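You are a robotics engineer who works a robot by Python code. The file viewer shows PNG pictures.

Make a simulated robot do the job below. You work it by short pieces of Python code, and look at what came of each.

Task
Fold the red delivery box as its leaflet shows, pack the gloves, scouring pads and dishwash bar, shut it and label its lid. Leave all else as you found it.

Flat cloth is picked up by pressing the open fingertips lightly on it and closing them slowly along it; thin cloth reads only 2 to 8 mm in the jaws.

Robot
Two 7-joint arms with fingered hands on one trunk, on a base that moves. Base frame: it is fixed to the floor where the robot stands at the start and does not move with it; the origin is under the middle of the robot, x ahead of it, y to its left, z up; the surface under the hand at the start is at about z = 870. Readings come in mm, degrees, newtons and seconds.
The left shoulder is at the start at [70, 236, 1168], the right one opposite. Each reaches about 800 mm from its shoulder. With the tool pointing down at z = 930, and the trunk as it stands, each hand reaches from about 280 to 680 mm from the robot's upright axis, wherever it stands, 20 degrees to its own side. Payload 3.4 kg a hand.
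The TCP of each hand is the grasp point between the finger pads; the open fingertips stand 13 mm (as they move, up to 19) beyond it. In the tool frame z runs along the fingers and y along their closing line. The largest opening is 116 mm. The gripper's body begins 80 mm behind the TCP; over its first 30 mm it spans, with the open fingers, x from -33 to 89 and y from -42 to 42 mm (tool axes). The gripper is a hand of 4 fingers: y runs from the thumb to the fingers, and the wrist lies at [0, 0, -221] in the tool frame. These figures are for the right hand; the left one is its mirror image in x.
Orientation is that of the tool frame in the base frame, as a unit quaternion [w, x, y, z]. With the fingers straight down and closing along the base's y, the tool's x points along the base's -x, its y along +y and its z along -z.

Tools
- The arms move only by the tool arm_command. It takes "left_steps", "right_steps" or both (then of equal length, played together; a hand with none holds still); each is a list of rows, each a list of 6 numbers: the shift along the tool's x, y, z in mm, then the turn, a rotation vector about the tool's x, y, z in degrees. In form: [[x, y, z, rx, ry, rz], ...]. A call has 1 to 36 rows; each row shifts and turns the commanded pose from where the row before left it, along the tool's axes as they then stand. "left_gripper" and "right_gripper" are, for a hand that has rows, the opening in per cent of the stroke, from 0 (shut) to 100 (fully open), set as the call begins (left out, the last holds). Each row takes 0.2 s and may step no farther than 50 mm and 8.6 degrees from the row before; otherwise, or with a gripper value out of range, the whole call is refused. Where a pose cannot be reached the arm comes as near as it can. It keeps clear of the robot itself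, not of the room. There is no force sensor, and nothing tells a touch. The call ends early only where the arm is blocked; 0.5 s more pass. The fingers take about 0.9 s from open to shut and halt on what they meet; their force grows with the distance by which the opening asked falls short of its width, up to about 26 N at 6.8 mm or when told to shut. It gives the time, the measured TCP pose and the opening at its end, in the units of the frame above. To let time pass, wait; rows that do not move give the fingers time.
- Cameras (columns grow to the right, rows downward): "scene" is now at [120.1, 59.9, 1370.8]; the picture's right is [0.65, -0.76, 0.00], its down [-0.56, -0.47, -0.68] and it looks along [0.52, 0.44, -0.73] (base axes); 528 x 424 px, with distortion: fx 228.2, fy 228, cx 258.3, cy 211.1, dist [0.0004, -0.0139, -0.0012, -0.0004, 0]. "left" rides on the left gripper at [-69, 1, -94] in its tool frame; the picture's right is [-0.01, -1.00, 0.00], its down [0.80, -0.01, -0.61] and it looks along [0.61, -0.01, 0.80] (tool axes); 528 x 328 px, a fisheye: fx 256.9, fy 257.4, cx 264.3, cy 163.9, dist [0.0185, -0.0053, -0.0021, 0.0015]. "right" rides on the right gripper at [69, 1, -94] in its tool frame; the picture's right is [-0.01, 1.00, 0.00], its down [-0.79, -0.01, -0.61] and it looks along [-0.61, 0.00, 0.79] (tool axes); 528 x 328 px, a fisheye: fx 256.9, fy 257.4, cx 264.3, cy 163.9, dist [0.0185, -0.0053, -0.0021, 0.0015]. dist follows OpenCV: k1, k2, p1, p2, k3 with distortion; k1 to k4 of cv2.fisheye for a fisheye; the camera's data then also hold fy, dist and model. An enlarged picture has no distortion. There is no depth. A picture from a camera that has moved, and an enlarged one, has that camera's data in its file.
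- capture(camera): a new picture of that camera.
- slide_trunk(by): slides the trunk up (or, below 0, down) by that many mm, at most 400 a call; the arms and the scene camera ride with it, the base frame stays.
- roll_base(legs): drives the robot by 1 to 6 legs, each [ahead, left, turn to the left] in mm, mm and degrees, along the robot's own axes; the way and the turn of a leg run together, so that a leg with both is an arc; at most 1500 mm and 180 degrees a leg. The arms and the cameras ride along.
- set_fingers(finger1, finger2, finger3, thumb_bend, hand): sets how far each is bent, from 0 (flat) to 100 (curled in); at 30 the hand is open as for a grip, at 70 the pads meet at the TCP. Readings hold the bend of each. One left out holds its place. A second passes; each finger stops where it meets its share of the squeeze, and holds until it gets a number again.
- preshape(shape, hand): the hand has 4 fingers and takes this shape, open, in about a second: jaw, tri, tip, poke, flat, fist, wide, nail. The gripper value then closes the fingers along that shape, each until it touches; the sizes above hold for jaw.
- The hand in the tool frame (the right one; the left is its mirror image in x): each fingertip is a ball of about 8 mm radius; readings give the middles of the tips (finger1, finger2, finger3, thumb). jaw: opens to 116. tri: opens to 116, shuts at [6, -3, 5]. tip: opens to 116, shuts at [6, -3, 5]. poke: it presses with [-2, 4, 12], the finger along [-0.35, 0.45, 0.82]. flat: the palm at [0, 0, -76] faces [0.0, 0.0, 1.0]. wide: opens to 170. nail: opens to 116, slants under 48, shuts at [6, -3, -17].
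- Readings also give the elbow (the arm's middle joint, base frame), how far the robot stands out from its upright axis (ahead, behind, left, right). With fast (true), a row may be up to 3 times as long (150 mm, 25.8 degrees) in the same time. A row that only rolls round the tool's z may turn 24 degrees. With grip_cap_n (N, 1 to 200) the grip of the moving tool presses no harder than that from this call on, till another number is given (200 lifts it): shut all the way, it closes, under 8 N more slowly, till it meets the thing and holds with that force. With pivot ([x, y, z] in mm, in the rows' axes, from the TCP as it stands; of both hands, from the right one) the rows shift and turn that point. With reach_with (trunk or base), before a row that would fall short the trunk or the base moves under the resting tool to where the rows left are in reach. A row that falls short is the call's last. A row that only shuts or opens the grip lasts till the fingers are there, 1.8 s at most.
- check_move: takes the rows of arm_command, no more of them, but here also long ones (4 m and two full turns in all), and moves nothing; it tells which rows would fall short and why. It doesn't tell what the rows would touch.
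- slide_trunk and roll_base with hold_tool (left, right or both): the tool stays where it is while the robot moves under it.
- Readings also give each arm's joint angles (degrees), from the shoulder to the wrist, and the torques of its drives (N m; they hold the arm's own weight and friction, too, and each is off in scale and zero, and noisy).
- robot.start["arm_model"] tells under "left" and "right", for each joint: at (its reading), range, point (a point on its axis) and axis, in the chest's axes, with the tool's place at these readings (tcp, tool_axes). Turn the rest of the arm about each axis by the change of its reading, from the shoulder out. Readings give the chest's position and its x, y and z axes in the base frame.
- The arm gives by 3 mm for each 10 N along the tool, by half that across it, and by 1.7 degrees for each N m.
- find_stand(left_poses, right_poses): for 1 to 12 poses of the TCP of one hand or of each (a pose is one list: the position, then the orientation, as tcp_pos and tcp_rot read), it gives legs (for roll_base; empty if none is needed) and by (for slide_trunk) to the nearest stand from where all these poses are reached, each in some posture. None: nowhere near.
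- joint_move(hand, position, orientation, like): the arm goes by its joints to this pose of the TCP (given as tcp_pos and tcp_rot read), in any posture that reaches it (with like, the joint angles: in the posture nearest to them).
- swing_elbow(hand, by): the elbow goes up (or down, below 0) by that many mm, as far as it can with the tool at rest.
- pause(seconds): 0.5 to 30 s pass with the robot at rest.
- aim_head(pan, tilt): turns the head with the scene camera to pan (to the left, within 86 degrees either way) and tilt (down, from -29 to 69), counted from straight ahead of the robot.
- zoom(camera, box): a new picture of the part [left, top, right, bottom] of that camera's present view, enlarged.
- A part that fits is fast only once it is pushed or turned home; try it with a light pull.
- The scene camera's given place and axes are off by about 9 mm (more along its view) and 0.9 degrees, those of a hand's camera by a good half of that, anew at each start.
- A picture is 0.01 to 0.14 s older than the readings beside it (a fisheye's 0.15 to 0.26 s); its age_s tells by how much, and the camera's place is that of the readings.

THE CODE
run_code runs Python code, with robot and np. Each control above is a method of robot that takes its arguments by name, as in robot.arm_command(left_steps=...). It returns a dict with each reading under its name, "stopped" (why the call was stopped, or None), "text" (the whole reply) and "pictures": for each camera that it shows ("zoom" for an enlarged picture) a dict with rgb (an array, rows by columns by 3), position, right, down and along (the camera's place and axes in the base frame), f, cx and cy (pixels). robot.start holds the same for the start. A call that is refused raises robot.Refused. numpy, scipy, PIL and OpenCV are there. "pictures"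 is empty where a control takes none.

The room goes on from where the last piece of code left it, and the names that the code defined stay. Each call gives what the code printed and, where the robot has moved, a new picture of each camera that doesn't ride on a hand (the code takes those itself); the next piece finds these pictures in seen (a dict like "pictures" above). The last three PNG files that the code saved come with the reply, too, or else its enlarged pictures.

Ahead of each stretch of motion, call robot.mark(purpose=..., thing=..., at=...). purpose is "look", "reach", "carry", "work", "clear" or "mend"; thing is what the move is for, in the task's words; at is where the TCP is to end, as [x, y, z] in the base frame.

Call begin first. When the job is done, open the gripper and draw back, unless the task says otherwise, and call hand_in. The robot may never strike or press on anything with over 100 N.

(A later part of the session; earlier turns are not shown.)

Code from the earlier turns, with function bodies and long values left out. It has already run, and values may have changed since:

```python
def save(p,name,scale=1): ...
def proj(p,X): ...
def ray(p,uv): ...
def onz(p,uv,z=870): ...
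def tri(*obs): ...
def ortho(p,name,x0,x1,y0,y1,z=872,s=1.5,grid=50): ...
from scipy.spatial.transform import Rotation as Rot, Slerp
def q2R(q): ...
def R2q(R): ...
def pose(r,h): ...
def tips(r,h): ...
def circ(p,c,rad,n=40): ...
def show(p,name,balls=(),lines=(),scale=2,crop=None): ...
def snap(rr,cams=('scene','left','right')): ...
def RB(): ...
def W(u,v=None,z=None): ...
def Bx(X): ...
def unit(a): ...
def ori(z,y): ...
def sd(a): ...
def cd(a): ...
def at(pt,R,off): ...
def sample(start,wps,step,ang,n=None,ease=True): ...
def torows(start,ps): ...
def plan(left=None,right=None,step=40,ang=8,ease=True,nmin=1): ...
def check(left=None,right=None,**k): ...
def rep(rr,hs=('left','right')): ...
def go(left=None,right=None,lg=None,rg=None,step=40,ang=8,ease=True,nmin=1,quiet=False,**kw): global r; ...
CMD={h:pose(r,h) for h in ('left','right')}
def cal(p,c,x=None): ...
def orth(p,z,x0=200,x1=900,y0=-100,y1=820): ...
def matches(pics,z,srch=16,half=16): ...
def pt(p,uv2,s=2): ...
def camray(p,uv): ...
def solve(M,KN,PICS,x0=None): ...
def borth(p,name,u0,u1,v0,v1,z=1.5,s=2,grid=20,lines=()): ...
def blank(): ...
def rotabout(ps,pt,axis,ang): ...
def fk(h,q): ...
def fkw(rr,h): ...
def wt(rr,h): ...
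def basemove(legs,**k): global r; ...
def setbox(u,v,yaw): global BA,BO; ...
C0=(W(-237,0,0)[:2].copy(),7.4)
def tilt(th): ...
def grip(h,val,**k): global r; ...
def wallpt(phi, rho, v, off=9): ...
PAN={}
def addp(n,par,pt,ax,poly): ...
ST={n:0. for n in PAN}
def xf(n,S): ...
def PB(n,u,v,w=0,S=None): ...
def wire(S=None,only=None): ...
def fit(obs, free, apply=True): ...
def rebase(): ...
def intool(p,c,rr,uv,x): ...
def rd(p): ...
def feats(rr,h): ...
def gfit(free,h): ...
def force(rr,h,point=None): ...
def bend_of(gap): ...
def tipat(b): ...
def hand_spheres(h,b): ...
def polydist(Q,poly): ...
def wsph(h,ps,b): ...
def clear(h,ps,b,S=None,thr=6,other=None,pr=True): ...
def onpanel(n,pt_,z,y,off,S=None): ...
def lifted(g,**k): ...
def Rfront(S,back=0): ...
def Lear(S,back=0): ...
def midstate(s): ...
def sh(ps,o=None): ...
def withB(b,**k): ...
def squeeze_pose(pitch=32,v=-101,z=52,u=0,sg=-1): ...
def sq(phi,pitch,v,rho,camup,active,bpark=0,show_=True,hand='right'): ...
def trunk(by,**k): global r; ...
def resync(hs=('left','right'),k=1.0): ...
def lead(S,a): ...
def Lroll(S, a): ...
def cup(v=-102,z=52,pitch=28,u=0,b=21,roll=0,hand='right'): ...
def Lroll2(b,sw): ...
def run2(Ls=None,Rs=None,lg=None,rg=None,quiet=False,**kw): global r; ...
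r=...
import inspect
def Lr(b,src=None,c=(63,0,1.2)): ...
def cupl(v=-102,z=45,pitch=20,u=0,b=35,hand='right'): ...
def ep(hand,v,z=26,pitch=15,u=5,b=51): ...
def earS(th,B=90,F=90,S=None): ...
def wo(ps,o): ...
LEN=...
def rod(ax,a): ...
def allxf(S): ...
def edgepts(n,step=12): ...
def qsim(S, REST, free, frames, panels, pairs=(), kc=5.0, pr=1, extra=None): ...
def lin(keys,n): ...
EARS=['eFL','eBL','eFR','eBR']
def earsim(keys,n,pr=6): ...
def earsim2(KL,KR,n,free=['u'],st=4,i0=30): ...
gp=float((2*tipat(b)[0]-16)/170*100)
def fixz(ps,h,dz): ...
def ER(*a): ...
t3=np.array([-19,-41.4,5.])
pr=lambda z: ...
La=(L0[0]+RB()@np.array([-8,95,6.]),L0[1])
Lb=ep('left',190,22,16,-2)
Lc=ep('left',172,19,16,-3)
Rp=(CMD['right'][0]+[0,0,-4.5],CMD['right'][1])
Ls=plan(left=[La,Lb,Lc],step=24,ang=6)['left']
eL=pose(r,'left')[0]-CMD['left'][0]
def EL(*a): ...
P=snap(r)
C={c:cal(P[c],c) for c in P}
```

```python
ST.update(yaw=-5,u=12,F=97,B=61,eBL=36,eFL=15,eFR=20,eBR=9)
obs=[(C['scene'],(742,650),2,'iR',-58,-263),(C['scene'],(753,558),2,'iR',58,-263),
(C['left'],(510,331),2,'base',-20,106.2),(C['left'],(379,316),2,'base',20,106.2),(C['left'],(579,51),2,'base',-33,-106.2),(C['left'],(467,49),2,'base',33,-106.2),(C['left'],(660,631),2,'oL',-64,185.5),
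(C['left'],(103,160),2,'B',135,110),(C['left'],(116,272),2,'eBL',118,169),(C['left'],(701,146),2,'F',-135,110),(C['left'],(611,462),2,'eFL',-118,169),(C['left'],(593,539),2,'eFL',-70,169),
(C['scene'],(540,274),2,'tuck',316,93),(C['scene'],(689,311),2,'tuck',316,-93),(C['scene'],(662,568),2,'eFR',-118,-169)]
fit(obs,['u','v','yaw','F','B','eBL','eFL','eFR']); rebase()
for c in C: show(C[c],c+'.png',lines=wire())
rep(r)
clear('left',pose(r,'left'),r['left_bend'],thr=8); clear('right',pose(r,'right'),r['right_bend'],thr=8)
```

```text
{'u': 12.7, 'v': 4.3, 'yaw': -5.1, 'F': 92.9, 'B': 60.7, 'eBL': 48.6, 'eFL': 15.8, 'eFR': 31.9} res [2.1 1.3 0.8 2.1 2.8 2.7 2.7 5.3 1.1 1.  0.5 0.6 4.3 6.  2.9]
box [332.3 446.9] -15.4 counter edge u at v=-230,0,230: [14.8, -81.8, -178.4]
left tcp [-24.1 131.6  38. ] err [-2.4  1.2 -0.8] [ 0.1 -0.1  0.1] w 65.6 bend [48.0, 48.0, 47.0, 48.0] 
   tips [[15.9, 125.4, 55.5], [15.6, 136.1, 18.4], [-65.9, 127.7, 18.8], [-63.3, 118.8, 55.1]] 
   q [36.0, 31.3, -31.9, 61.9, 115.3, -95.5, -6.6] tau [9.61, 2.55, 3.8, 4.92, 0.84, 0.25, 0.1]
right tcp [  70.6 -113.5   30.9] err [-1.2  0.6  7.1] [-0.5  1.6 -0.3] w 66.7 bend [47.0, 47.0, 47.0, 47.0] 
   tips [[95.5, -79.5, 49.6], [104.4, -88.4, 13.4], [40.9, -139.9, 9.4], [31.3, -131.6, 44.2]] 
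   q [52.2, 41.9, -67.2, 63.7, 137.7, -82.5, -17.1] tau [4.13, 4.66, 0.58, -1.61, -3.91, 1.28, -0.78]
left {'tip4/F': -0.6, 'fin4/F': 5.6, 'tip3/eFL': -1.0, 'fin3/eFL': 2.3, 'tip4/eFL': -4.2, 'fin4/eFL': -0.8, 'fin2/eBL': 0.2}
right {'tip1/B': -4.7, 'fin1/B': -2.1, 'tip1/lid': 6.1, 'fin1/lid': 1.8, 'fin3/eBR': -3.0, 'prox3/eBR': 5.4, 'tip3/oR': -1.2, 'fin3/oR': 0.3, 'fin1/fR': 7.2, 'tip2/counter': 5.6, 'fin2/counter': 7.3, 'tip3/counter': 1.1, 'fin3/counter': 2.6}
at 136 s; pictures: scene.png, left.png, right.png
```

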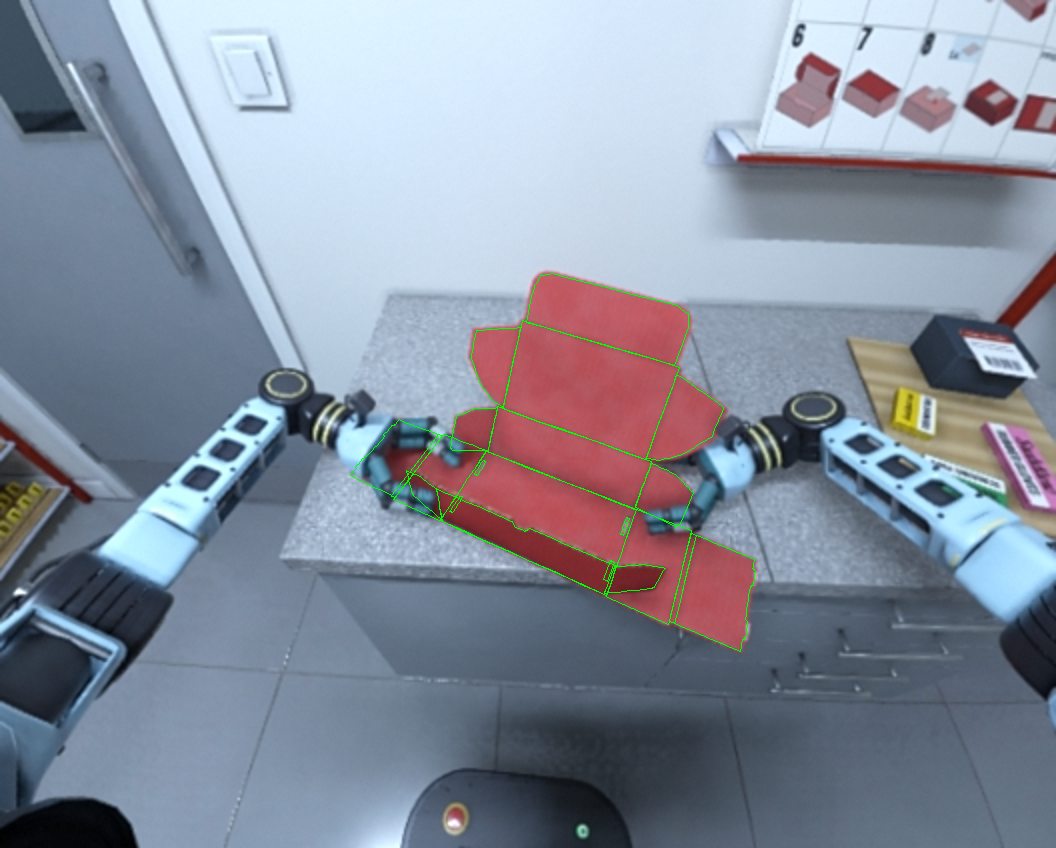

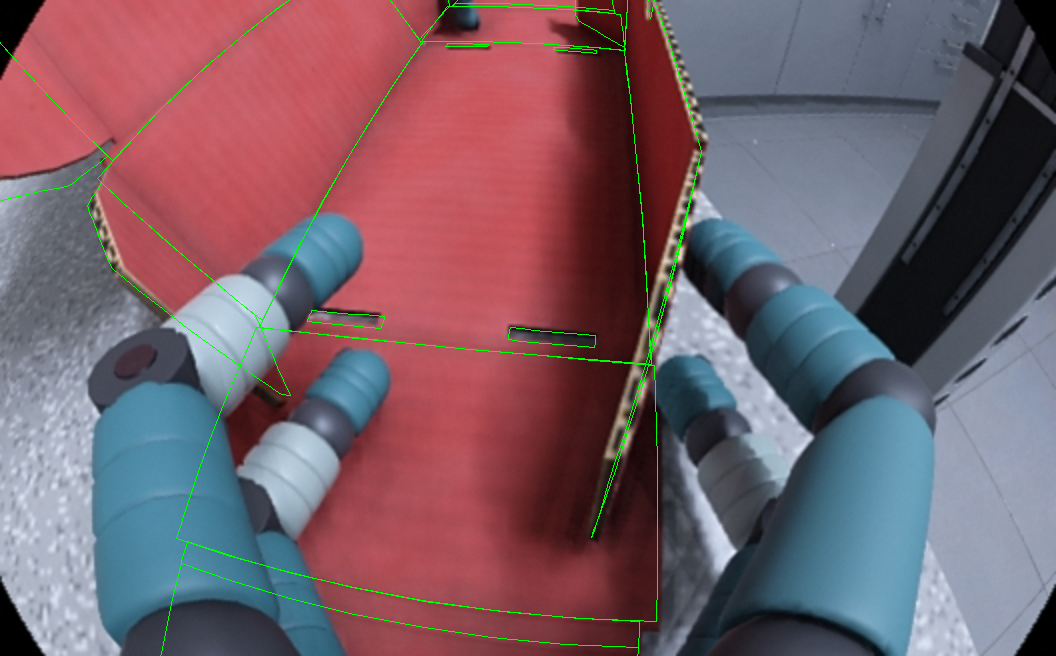

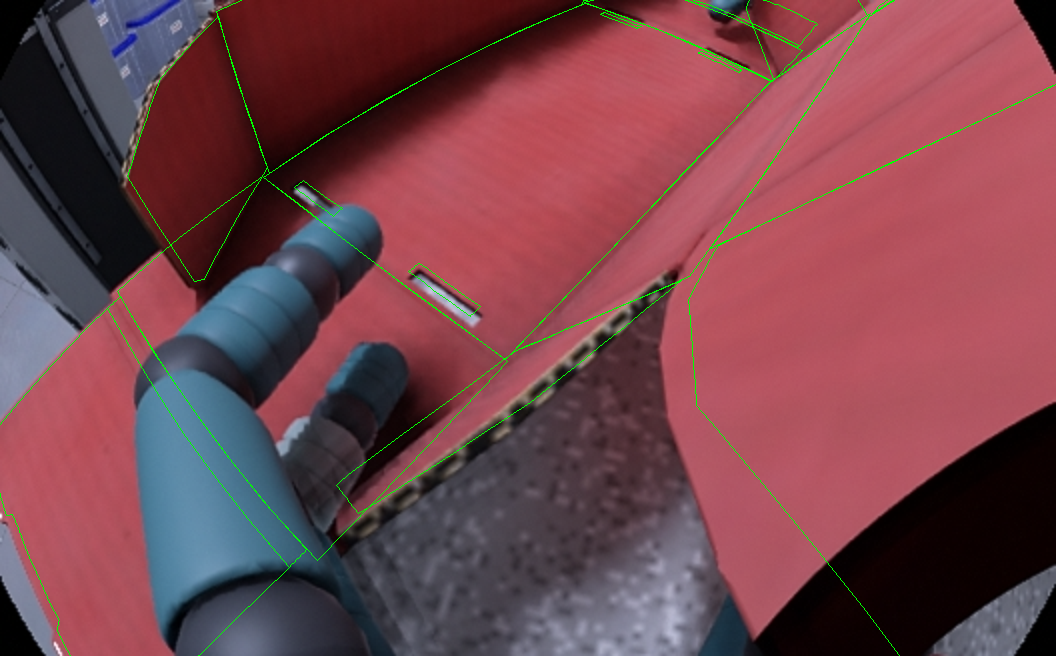

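```python
src=inspect.getsource(qsim).replace("[kk[n]*(S2[n]-REST[n]) for n in kk]","[cres(n,S2[n]-REST[n]) for n in kk]")
def cres(n,d):
    Mp=1.09*LEN[n]*np.pi/180   # N mm per deg at the plateau
    ts=TS.get(n,15.); x=abs(d)/ts
    return np.sign(d)*np.sqrt(2*Mp*ts*(x+np.log1p(np.exp(-2*x))-np.log(2))+1e-12)
TS={'F':60.,'B':60.}
exec(src)
ST.update(F=76,B=61,eFL=3,eBL=46,eBR=5,eFR=31); REST0={n:float(ST[n]) for n in LEN}
def lsim(K,n,pr=4,hand='left',S=None,RE=None):
    e=['eFL','eBL'] if hand=='left' else ['eFR','eBR']
    fr=[[(hand,ep(hand,*a[:4]),a[4])] for a in lin(K,n)]
    return qsim(ST if S is None else S,REST0 if RE is None else RE,['F','B']+e,fr,['F','B','fL','fR']+e,[(x,'floor') for x in EARS],pr=pr)
K=[(175,18,16,-2,0),(160,18,16,-2,0),(158,17,16,7,36),(142,18,16,7,36),(134,18,16,5,47),(120,18,16,4,47),(99,18,16,3,47)]
S1,R1_,o1=lsim(K,[4,16,8,8,8,14])
# right hand path
R0_=pose(r,'right'); 
Ra=(R0_[0]+RB()@np.array([3,-25,8.]),R0_[1]); Rb=(R0_[0]+RB()@np.array([3,-88,14.]),R0_[1])
Rc=ep('right',190,24,21,10); Rd=ep('right',75,18,21,10); Re=ep('right',55,10.3,21,10)
PP=sample(R0_,[Ra,Rb,Rc,Rd,Re],22,6,22)
for i,q in enumerate(PP):
    o=clear('right',q,47 if i<6 else max(47,min(70,47+(i-5)*8)),thr=3,pr=False); print(i,Bx(q[0]).round(),{k[0]+'/'+k[1]:v for k,v in o.items()})
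o=check(right=[Ra,Rb,Rc,Rd,Re],left=[ep('left',*k[:4]) for k in K])
```

```text
0 {'F': 76, 'B': 61, 'eFL': 3, 'eBL': 46} {}
4 {'F': 76, 'B': 61, 'eFL': 3, 'eBL': 46} {}
8 {'F': 78, 'B': 61, 'eFL': 5, 'eBL': 46} {'l:fin4/eFL': 0.2}
12 {'F': 83, 'B': 61, 'eFL': 11, 'eBL': 46} {'l:fin4/eFL': 0.6}
16 {'F': 87, 'B': 61, 'eFL': 18, 'eBL': 46} {'l:fin4/eFL': 0.8}
20 {'F': 93, 'B': 61, 'eFL': 28, 'eBL': 46} {'l:tip4/eFL': 1.5, 'eFR/floor': 0.2}
24 {'F': 93, 'B': 65, 'eFL': 34, 'eBL': 50} {'l:tip4/eFL': 2.1, 'l:tip1/eBL': 0.5, 'eFL/floor': 0.8}
28 {'F': 93, 'B': 72, 'eFL': 46, 'eBL': 54} {'l:tip4/eFL': 3.2, 'l:tip1/eBL': 1.5, 'eFL/floor': 1.3}
32 {'F': 92, 'B': 70, 'eFL': 65, 'eBL': 72} {'l:tip4/eFL': 3.1, 'l:tip1/eBL': 2.3, 'eFL/floor': 0.1}
36 {'F': 79, 'B': 63, 'eFL': 83, 'eBL': 83} {'l:tip4/eFL': 1.9, 'l:tip1/eBL': 1.8}
40 {'F': 75, 'B': 60, 'eFL': 93, 'eBL': 93} {'l:tip4/eFL': 1.9, 'l:tip1/eBL': 1.8}
44 {'F': 72, 'B': 58, 'eFL': 103, 'eBL': 102} {'l:tip4/eFL': 1.8, 'l:tip1/eBL': 1.7}
48 {'F': 70, 'B': 56, 'eFL': 111, 'eBL': 110} {'l:tip4/eFL': 1.8, 'l:tip1/eBL': 1.7}
52 {'F': 68, 'B': 55, 'eFL': 117, 'eBL': 116} {'l:tip4/eFL': 1.7, 'l:tip1/eBL': 1.4, 'l:tip2/eBL': 0.3}
56 {'F': 67, 'B': 59, 'eFL': 124, 'eBL': 127} {'l:tip4/eFL': 1.6, 'l:tip2/eBL': 3.0}
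58 {'F': 68, 'B': 59, 'eFL': 128, 'eBL': 133} {'l:tip3/eFL': 0.7, 'l:tip4/eFL': 1.1, 'l:tip2/eBL': 2.9}
0 [  71. -116.   32.] {'tip1/B': -4.6, 'fin1/B': -2.0, 'fin1/lid': 1.7, 'fin3/eBR': 1.6, 'tip3/oR': -0.3, 'fin3/oR': 1.2, 'tip3/counter': 2.0}
1 [  72. -124.   34.] {'tip1/B': -5.0, 'fin1/B': -2.4, 'tip1/lid': 2.7, 'fin1/lid': -0.2, 'tip3/oR': 2.2, 'fin1/fR': 1.8}
2 [  73. -137.   38.] {'tip1/B': -5.6, 'fin1/B': -3.0, 'tip1/lid': -1.6, 'fin1/lid': -1.3, 'tip1/eBR': -0.9, 'fin1/eBR': -2.3, 'tip1/fR': 0.3, 'fin1/fR': -1.7}
3 [  74. -156.   41.] {'tip1/B': 2.6, 'tip1/eBR': -5.5, 'fin1/eBR': -1.9, 'tip1/fR': 1.5, 'fin1/fR': 0.3}
4 [  74. -176.   42.] {'tip1/eBR': -4.6, 'fin1/eBR': 0.4}
5 [  74. -196.   44.] {'tip1/eBR': 2.7}
6 [  67. -200.   45.] {'tip1/eBR': 2.8}
7 [  58. -198.   45.] {}
8 [  49. -196.   44.] {}
9 [  40. -194.   44.] {}
10 [  31. -192.   44.] {}
11 [  23. -191.   44.] {}
12 [  14. -189.   44.] {}
13 [  10. -176.   43.] {}
14 [  10. -156.   42.] {}
15 [  10. -135.   41.] {}
16 [  10. -115.   40.] {'fin3/eFR': 2.0}
17 [ 10. -95.  39.] {}
18 [ 10. -76.  38.] {}
19 [ 10. -63.  34.] {}
20 [ 10. -55.  31.] {'tip2/base': 1.0, 'fin2/base': 2.4, 'tip3/base': 1.0, 'fin3/base': 2.4}
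21 [ 10. -53.  30.] {'tip2/base': -0.0, 'fin2/base': 1.4, 'tip3/base': -0.0, 'fin3/base': 1.4, 'tip2/counter': 2.3, 'tip3/counter': 2.3}
13 rows: every row is in reach
left fingertips at the last pose, as now bent (base frame): [[396.0, 521.0, 924.0], [399.0, 531.0, 887.0], [320.0, 553.0, 887.0], [318.0, 543.0, 924.0]]
right fingertips at the last pose, as now bent (base frame): [[371.0, 392.0, 916.0], [366.0, 380.0, 880.0], [287.0, 402.0, 880.0], [291.0, 415.0, 916.0]]
at 136 s; pictures: scene
```

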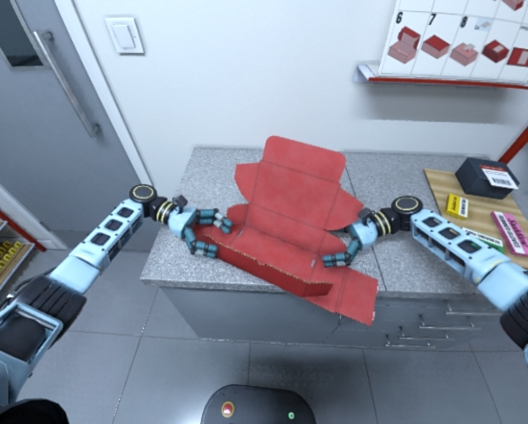

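```python
L0=CMD['left']; La=(L0[0]+RB()@np.array([-8,52,2.]),L0[1]); Lb=ep('left',185,19,16,0)
Rl=(R0_[0]+RB()@np.array([3,0,7.]),R0_[1]); Rb=(R0_[0]+RB()@np.array([-2,-85,14.]),R0_[1])
for f in (0,.25,.5,.75,1): clear('right',(Rl[0]*(1-f)+Rb[0]*f,Rb[1]),32,thr=3)
clear('left',La,47,thr=5); clear('left',La,0,thr=5)
robot.mark(purpose='mend',thing='red delivery box (hold its floor down)',at=[float(x) for x in Re[0]])
Ls=sample(CMD['left'],[La],15,6,4,False)+[La]
run2(Ls=Ls,Rs=[CMD['right']]*3+sample(CMD['right'],[Rl],15,6,2,False),quiet=True)
go(left=[Lb],right=[Rb,(Rb[0]*0.5+Rc[0]*0.5,Slerp([0,1],Rot.from_matrix([Rb[1],Rc[1]]))(0.5).as_matrix())],lg=100,rg=64,step=24,ang=7,quiet=True)
go(right=[Rc,ep('right',120,22,21,10)],rg=0,step=24,ang=7)
P=snap(r); C={c:cal(P[c],c) for c in P}
for c in C: show(C[c],c+'.png',lines=wire())
```

```text
right {}
right {}
right {}
right {}
right {}
left {'tip3/eFL': 2.8, 'tip4/eFL': -5.2, 'fin4/eFL': -2.1}
left {}
t 142.5 rows 7
right tcp [   9.7 -117.5   40.6] err [-0.3  0.3 -0.9] [-0.   0.3  0.3] w 62.8 bend [35.0, 50.0, 48.0, 52.0] 
   tips [[68.6, -105.7, 55.5], [47.2, -119.0, 20.9], [-30.2, -119.2, 21.8], [-24.4, -105.9, 56.7]] 
   q [27.6, 72.9, -62.6, 118.5, 143.5, -20.7, -2.4] tau [6.83, 5.61, 6.69, 2.64, 0.15, 0.07, 0.17]
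at 143 s; pictures: scene, scene.png, left.png, right.png
```

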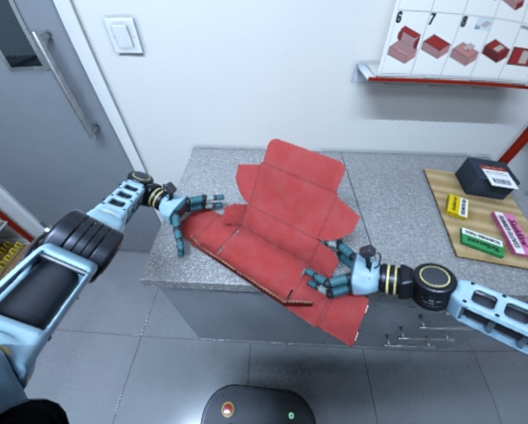

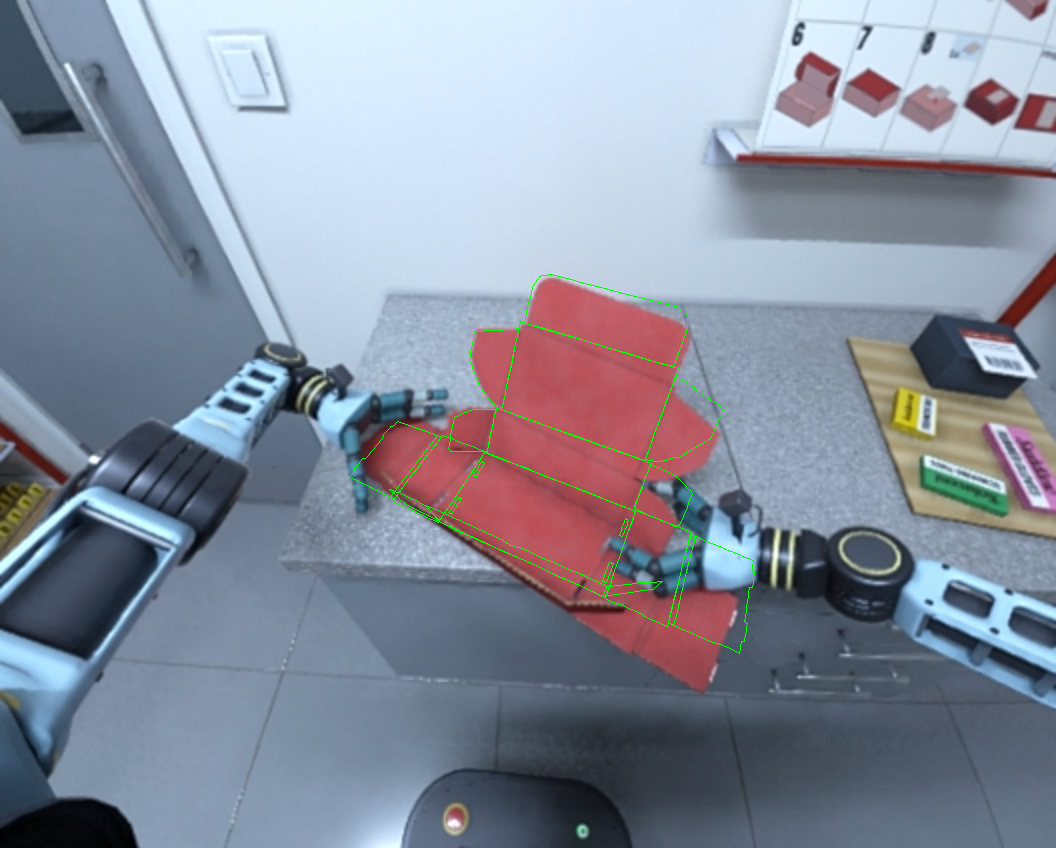

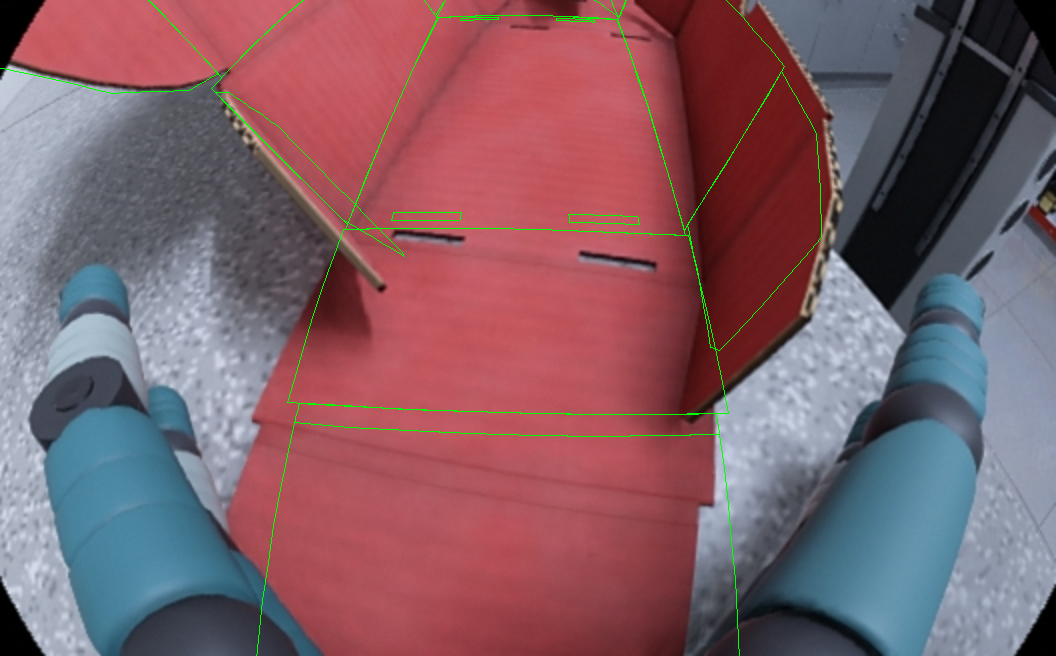

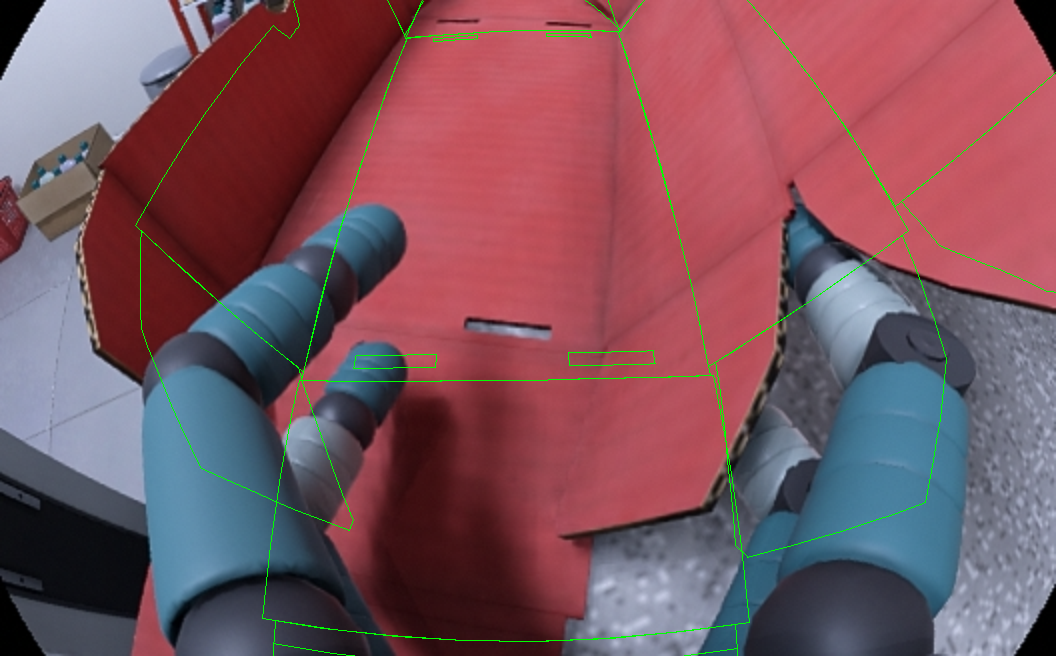

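```python
ST.update(yaw=-8,u=-20,v=12,F=76,B=61,eBL=46,eFL=15,eFR=31,eBR=5)
obs=[(C['scene'],(705,692),2,'iR',-58,-263),(C['scene'],(737,597),2,'iR',58,-263),
(C['left'],(617,261),2,'base',-33,106.2),(C['left'],(429,238),2,'base',33,106.2),(C['left'],(630,37),2,'base',-33,-106.2),(C['left'],(529,28),2,'base',33,-106.2),(C['left'],(714,505),2,'oL',-64,185.5),(C['left'],(252,421),2,'oL',64,185.5),
(C['right'],(508,328),2,'base',33,-106.2),(C['right'],(585,617),2,'oR',64,-185.5),
(C['left'],(217,84),2,'B',135,110),(C['left'],(382,289),2,'eBL',70,169),(C['left'],(830,117),2,'F',-135,110),(C['left'],(808,318),2,'eFL',-118,169),(C['left'],(688,421),2,'eFL',-70,169),
(C['right'],(104,164),2,'F',-135,-110),(C['right'],(95,349),2,'eFR',-118,-169),(C['right'],(787,215),2,'B',135,-110),(C['right'],(712,508),2,'eBR',118,-169),(C['right'],(561,539),2,'eBR',70,-169),
(C['scene'],(545,280),2,'tuck',316,93),(C['scene'],(687,329),2,'tuck',316,-93)]
fit(obs,['u','v','yaw','F','B','eBL','eFL','eFR','eBR']); rebase()
for c in C: show(C[c],c+'.png',lines=wire())
rep(r)
clear('left',pose(r,'left'),r['left_bend'],thr=8); clear('right',pose(r,'right'),r['right_bend'],thr=8)
def com(S=None):
    S=ST if S is None else S; T=allxf(S); A=0; c=0
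    for n,p in PAN.items():
        q=np.array(p['poly'],float); x,y=q.T; cr=x*np.roll(y,-1)-np.roll(x,-1)*y; a=cr.sum()/2
        g=np.array([((x+np.roll(x,-1))*cr).sum(),((y+np.roll(y,-1))*cr).sum(),0])/(6*a); A+=abs(a); c=c+abs(a)*(T[n][0]@g+T[n][1])
    return c/A
def edge_dist(X): return float((W(X)[:2]-C0[0])@np.array([cd(C0[1]),sd(C0[1])]))
print('com',com().round(),'from edge',edge_dist(com()))
```

```text
{'u': -17.7, 'v': 16.7, 'yaw': -8.1, 'F': 75.5, 'B': 60.4, 'eBL': 44.9, 'eFL': 9.4, 'eFR': 29.8, 'eBR': 8.8} res [1.3 0.3 1.1 0.7 3.5 3.  3.  2.5 2.4 4.2 2.2 2.2 1.4 1.  1.2 0.6 1.3 1.1
 2.8 3.  4.  7.8]
box [319.7 467.7] -23.5 counter edge u at v=-230,0,230: [61.2, -76.5, -214.1]
left tcp [ -8.8 167.2  36.3] err [-2.6 -1.4 -2.3] [ 0.3 -0.2  0.7] w 169.6 bend [0.0, 0.0, 0.0, 0.0] 
   tips [[82.6, 189.9, 59.1], [80.3, 198.6, 22.8], [-105.7, 171.2, 21.7], [-103.0, 160.9, 58.3]] 
   q [61.7, 17.2, -37.2, 10.2, 105.1, -112.7, -30.5] tau [10.47, 2.39, 0.75, 4.38, 0.49, -0.32, -0.01]
right tcp [  46.1 -129.    40.6] err [-0.3  0.3 -0.9] [-0.1  0.3  0.3] w 62.8 bend [35.0, 50.0, 48.0, 52.0] 
   tips [[102.7, -109.0, 55.5], [83.4, -125.2, 20.9], [6.8, -136.3, 21.8], [10.7, -122.3, 56.7]] 
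   q [27.6, 72.9, -62.6, 118.5, 143.5, -20.7, -2.4] tau [6.83, 5.61, 6.69, 2.64, 0.15, 0.07, 0.17]
left {'block/iL': 7.5}
right {'tip1/B': -1.9, 'fin1/B': -1.4, 'tip1/lid': 2.0, 'fin1/lid': 5.5, 'tip1/eBR': -1.8, 'fin1/eBR': -3.0, 'tip2/eBR': 0.8, 'fin2/eBR': 2.3, 'tip1/fR': 1.5, 'fin1/fR': -2.1}
com [44. -0. 52.] from edge 103.09091875235711
at 143 s; pictures: scene.png, left.png, right.png
```

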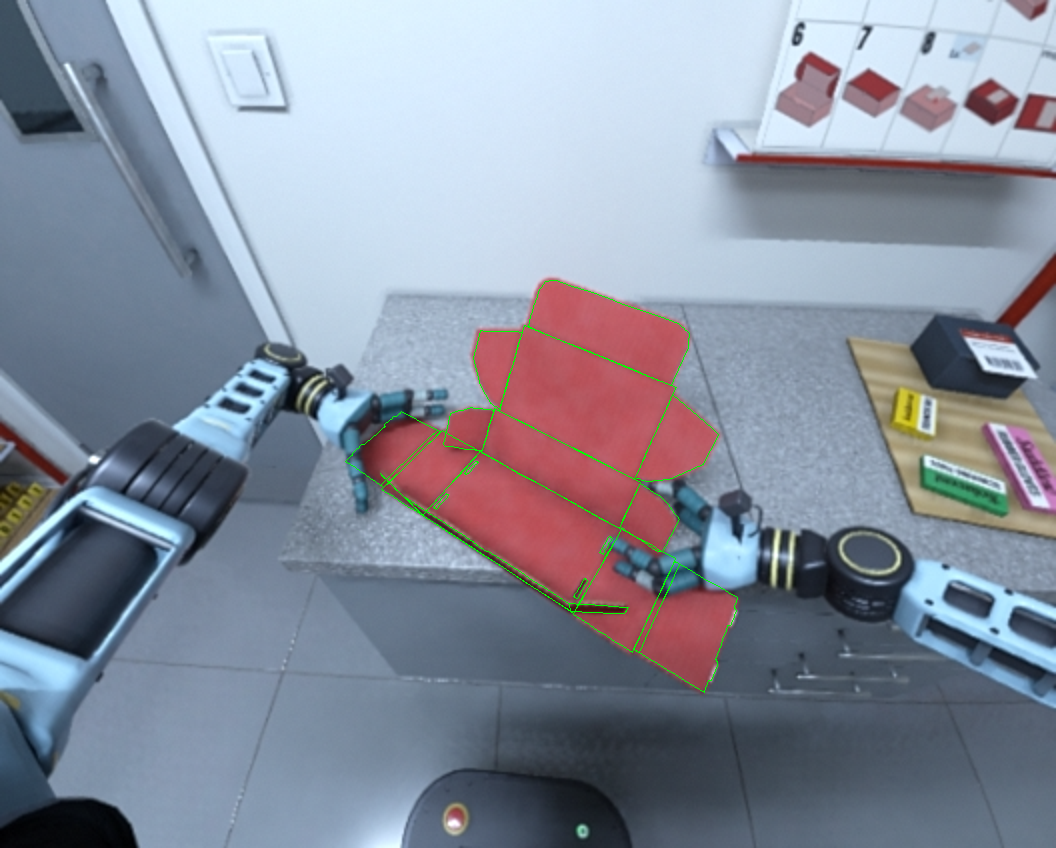

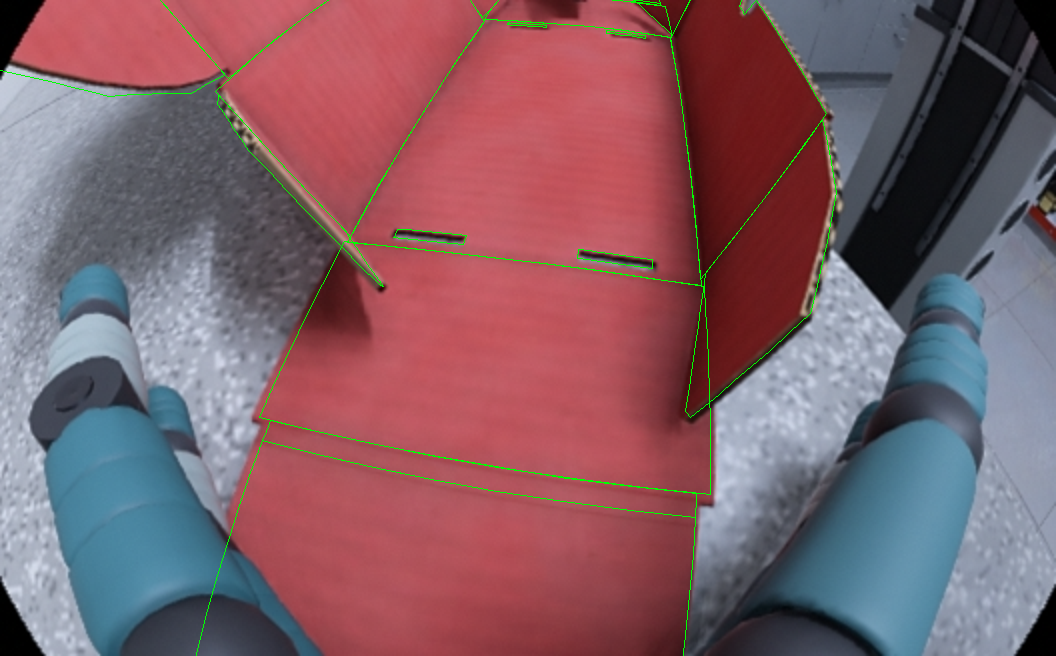

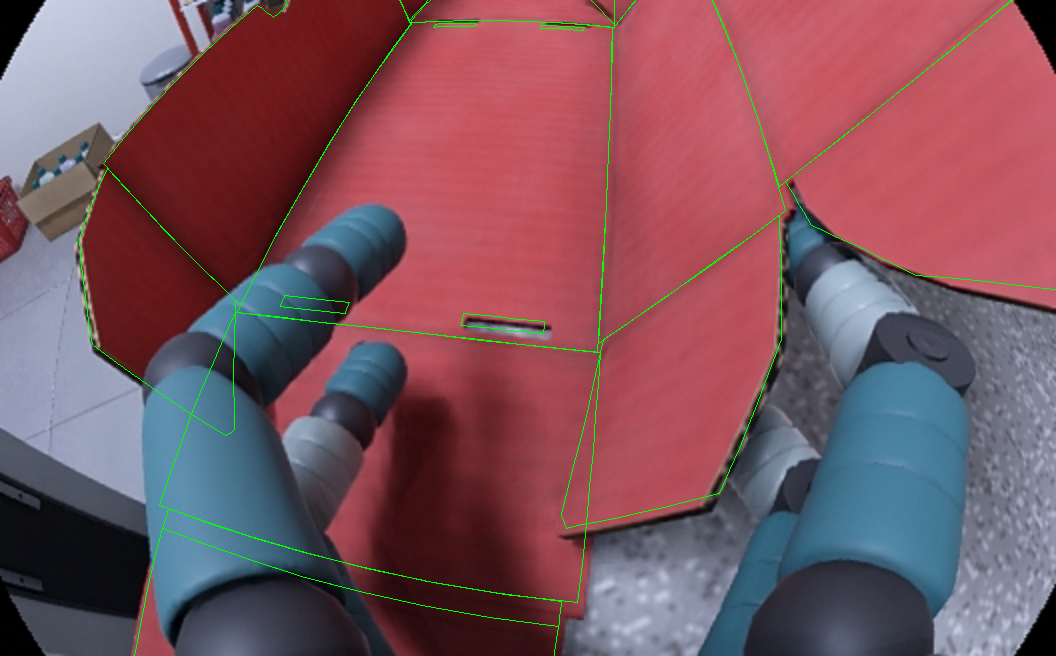

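```python
def fpinch(v=10,rho=47,back=0,S=None,ysg=1,lean=0):
    z=np.array([cd(lean),sd(lean),0.])
    return onpanel('F',np.array([-63-rho,v,0])-z*back,z,[0,0,ysg],[0,0,5],S)
def pathchk(h,start,wps,b0,b1,S=None,step=20,ang=6,thr=3,rate=15,other=None,ease=True):
    n=sample(start,wps,step,ang,None,ease); PP=sample(start,wps,step,ang,n*2,ease); bad={}
    for i,q in enumerate(PP):
        d=np.array(b1,float)-np.array(b0,float); bb=np.array(b0)+np.sign(d)*np.minimum(abs(d),rate*(i+1)/2)
        o=clear(h,q,list(np.broadcast_to(bb,(4,))),S,thr=thr,pr=False,other=other)
        for k,x in o.items():
            k='/'.join(k)
            if x<bad.get(k,(99,))[0]: bad[k]=(x,(i+1)/2)
    print(h,n,'rows',bad); return bad
def bp(pos,pitch,yaw=0,hand='right'):
    sg=1 if hand=='right' else -1
    return (W(pos),ori([sd(yaw)*cd(pitch),sg*cd(yaw)*cd(pitch),-sd(pitch)],[cd(yaw),-sg*sd(yaw),0]))
R0_=CMD['right']; Ra=(R0_[0]+RB()@np.array([4,-75,12.]),R0_[1])
pathchk('right',R0_,[Ra],30,30)
G=fpinch(10); G1=fpinch(10,back=55); print(Bx(G[0]).round(),(RB().T@G[1]).round(2))
Rb=bp([15,-195,105],42,-5); Rc=(W(-70,-70,128),Slerp([0,1],Rot.from_matrix([Rb[1],G[1]]))(0.75).as_matrix())
pathchk('right',Ra,[Rb,Rc,G1,G],30,55,thr=6,other=('left',CMD['left'],0))
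o=check(right=[Ra,Rb,Rc,G1,G])
```

```text
right 5 rows {'fin1/fR': (-0.5, 0.5)}
[-76.  10.  52.] [[-0.    0.97  0.25]
 [ 1.    0.    0.  ]
 [ 0.    0.25 -0.97]]
right 22 rows {}
16 rows: right hand would fall short: row 7, 8, 9, 10, 11, 12 (row 7: joint 4 at its end (1 is at the shoulder); short by 21.0 mm and 5.0 degrees; another posture of the arm reaches the last pose; with reach_with the robot looks for a place from which the rows are in reach)
right fingertips at the last pose, as now bent (base frame): [[314.0, 501.0, 932.0], [256.0, 485.0, 918.0], [238.0, 492.0, 913.0], [258.0, 525.0, 916.0]]
at 145 s; pictures: scene
```

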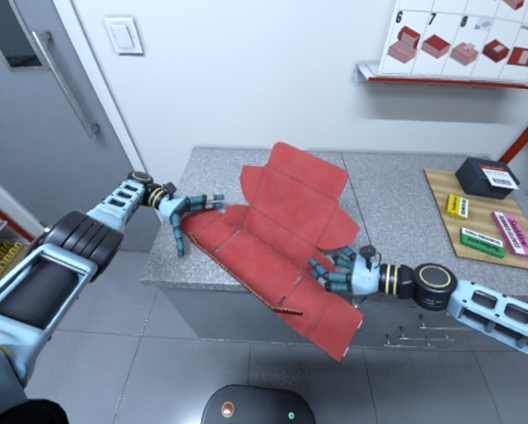

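```python
def look(cams=('scene','left','right'),only=None):
    global r,P,C
    o=robot.capture(camera='scene')
    if 'left_tcp_pos' in o: r=o
    P=snap(r,cams); C={c:cal(P[c],c) for c in P}
    for c in C: show(C[c],c+'.png',lines=wire(only=only) if only!=() else ())
look(only=()); print(r['clock']); rep(r); print(force(r,'right'))
```

```text
142.5
left tcp [ -8.8 167.2  36.3] err [-2.6 -1.4 -2.3] [ 0.3 -0.2  0.7] w 169.6 bend [0.0, 0.0, 0.0, 0.0] 
   tips [[82.6, 189.9, 59.1], [80.3, 198.6, 22.8], [-105.7, 171.2, 21.7], [-103.0, 160.9, 58.3]] 
   q [61.7, 17.2, -37.2, 10.2, 105.1, -112.7, -30.5] tau [10.47, 2.39, 0.75, 4.38, 0.49, -0.32, -0.01]
right tcp [  46.1 -129.    40.6] err [-0.3  0.3 -0.9] [-0.1  0.3  0.3] w 62.8 bend [35.0, 50.0, 48.0, 52.0] 
   tips [[102.7, -109.0, 55.5], [83.4, -125.2, 20.9], [6.8, -136.3, 21.8], [10.7, -122.3, 56.7]] 
   q [27.6, 72.9, -62.6, 118.5, 143.5, -20.7, -2.4] tau [6.83, 5.61, 6.69, 2.64, 0.15, 0.07, 0.17]
[-0.2  2.9 -1. ]
at 145 s; pictures: scene.png, left.png, right.png
```

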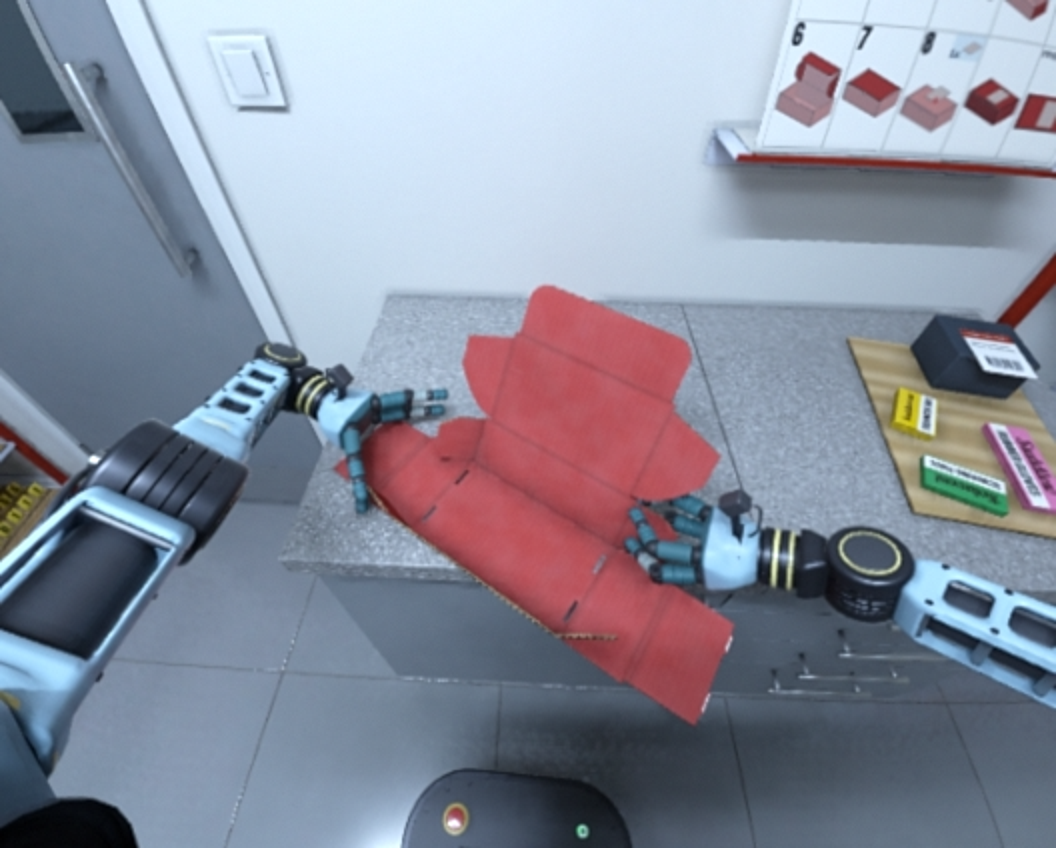

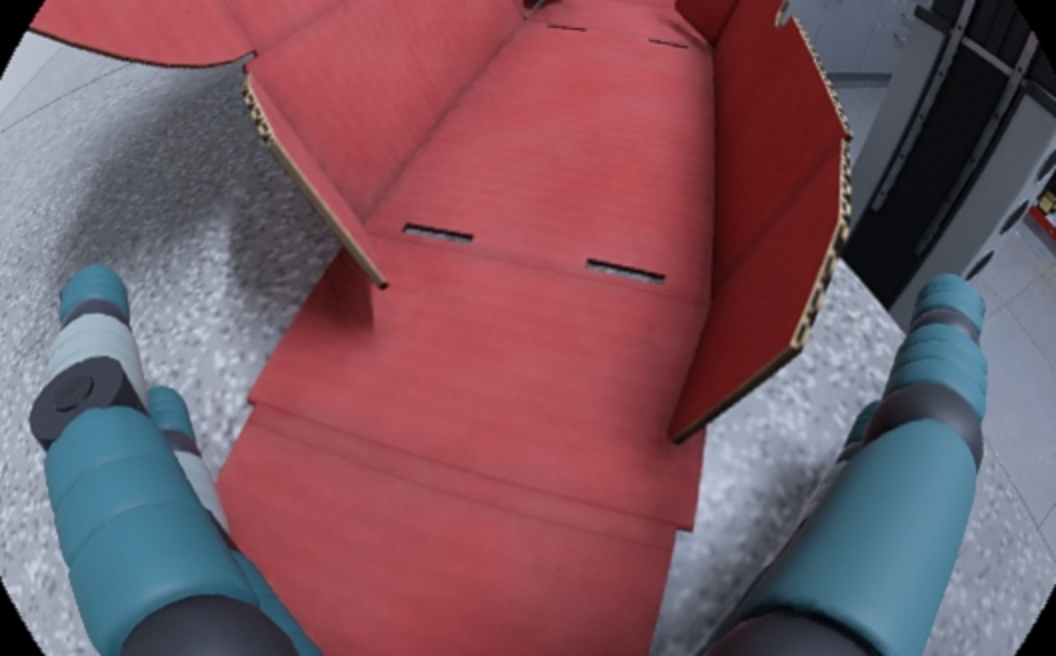

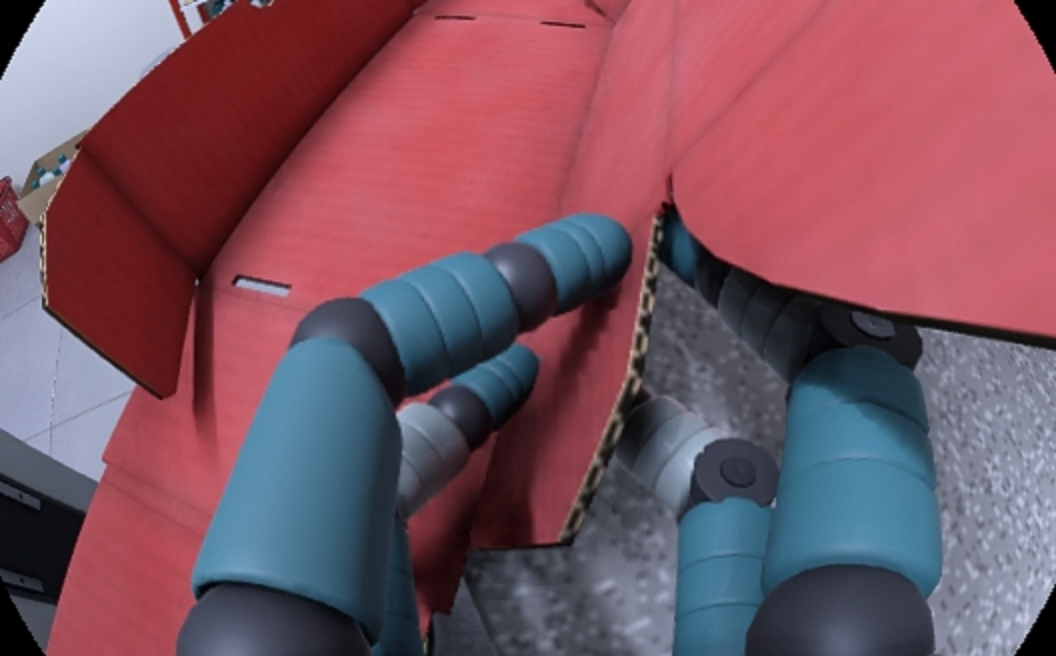

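```python
r=robot.pause(seconds=0.5); look(only=()); rep(r); print(force(r,'right'))
ST.update(yaw=-5,u=-20,v=0)
obs=[(C['scene'],(696,724),2,'iR',-58,-263),(C['scene'],(733,623),2,'iR',58,-263),
(C['left'],(625,271),2,'base',-33,106.2),(C['left'],(438,234),2,'base',33,106.2),(C['left'],(667,44),2,'base',-33,-106.2),(C['left'],(566,28),2,'base',33,-106.2),(C['left'],(694,530),2,'oL',-64,185.5),(C['left'],(247,400),2,'oL',64,185.5),
(C['right'],(262,286),2,'base',-33,-106.2),(C['right'],(104,461),2,'oR',-64,-185.5),(C['right'],(562,24),2,'base',33,106.2),
(C['left'],(244,70),2,'B',135,110),(C['left'],(384,286),2,'eBL',70,169),(C['left'],(848,135),2,'F',-135,110),(C['left'],(796,347),2,'eFL',-118,169),(C['left'],(674,441),2,'eFL',-70,169),
(C['right'],(79,148),2,'F',-135,-110),(C['right'],(46,306),2,'eFR',-118,-169),(C['right'],(665,210),2,'B',135,-110),(C['right'],(568,543),2,'eBR',118,-169),(C['right'],(472,547),2,'eBR',70,-169),
(C['scene'],(538,289),2,'tuck',316,93),(C['scene'],(689,347),2,'tuck',316,-93)]
fit(obs,['u','v','yaw','F','B','eBL','eFL','eFR','eBR','z','pitch','roll'],apply=False)
fit(obs,['u','v','yaw','F','B','eBL','eFL','eFR','eBR']); rebase()
for c in C: show(C[c],c+'.png',lines=wire())
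rep(r); print('com from edge',edge_dist(com()), 'centre',edge_dist([0,0,0]))
clear('left',pose(r,'left'),r['left_bend'],thr=8); clear('right',pose(r,'right'),r['right_bend'],thr=4)
```

```text
left tcp [ -9.  167.4  36.2] err [-2.8 -1.3 -2.4] [ 0.3 -0.2  0.7] w 169.7 bend [0.0, 0.0, 0.0, 0.0] 
   tips [[82.4, 190.1, 59.0], [80.2, 198.7, 22.7], [-105.8, 171.4, 21.6], [-104.0, 161.1, 57.9]] 
   q [61.7, 17.2, -37.2, 10.2, 105.1, -112.7, -30.5] tau [10.72, 1.95, 1.02, 4.02, 0.55, -0.31, 0.02]
right tcp [  46.5 -129.3   40.7] err [ 0.1  0.  -0.8] [ 0.1 -0.   0.1] w 0.7 bend [58.0, 70.0, 71.0, 78.0] 
   tips [[68.7, -112.4, 55.9], [54.0, -131.3, 21.5], [41.7, -134.0, 22.2], [57.6, -124.0, 59.3]] 
   q [27.3, 73.0, -62.3, 118.6, 143.7, -20.5, -3.0] tau [6.02, 5.57, 7.18, 2.54, 0.29, -0.02, 0.07]
[-0.3  1.8  0. ]
{'u': -12.8, 'v': 0.8, 'yaw': -5.2, 'F': 76.0, 'B': 65.1, 'eBL': 44.0, 'eFL': 10.0, 'eFR': 30.6, 'eBR': -0.1, 'z': 0.4, 'pitch': -1.1, 'roll': -0.7} res [10.2  2.7  1.   1.   5.7  5.   3.7  3.3  0.7  0.9  6.1  0.9  0.7  2.
  0.2  1.2  0.5  0.6  3.8  4.6  2.8  2.7  4.5]
{'u': -12.5, 'v': 1.9, 'yaw': -5.3, 'F': 74.5, 'B': 66.6, 'eBL': 44.7, 'eFL': 10.2, 'eFR': 30.0, 'eBR': -0.3} res [12.   5.2  1.4  0.3  5.3  4.1  3.3  2.2  1.6  2.5  5.3  1.   0.8  0.4
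  1.7  1.6  0.4  0.1  2.8  4.5  3.4  2.8  7.6]
box [308.9 474.4] -28.8 counter edge u at v=-230,0,230: [99.0, -69.1, -237.2]
left tcp [-11.6 165.2  36.2] err [-2.7 -1.5 -2.4] [ 0.3 -0.2  0.7] w 169.7 bend [0.0, 0.0, 0.0, 0.0] 
   tips [[77.3, 196.1, 59.0], [74.2, 204.5, 22.7], [-108.5, 160.2, 21.6], [-105.7, 150.1, 57.9]] 
   q [61.7, 17.2, -37.2, 10.2, 105.1, -112.7, -30.5] tau [10.72, 1.95, 1.02, 4.02, 0.55, -0.31, 0.02]
right tcp [  70.8 -125.2   40.7] err [ 0.1  0.  -0.8] [ 0.1 -0.   0.1] w 0.7 bend [58.0, 70.0, 71.0, 78.0] 
   tips [[91.4, -106.4, 55.9], [78.4, -126.5, 21.5], [66.5, -130.3, 22.2], [81.4, -118.9, 59.3]] 
   q [27.3, 73.0, -62.3, 118.6, 143.7, -20.5, -3.0] tau [6.02, 5.57, 7.18, 2.54, 0.29, -0.02, 0.07]
com from edge 86.8825458326572 centre 55.80670858299028
left {'block/iL': 7.3}
right {'tip1/B': -3.8, 'fin1/B': -0.7, 'tip1/lid': 3.2, 'tip1/eBR': -3.5, 'fin1/eBR': -1.6, 'tip2/eBR': -2.3, 'fin2/eBR': 0.8, 'tip3/eBR': -1.6, 'fin3/eBR': 0.8, 'fin1/fR': 2.5}
at 146 s; pictures: scene, scene.png, left.png, right.png
```

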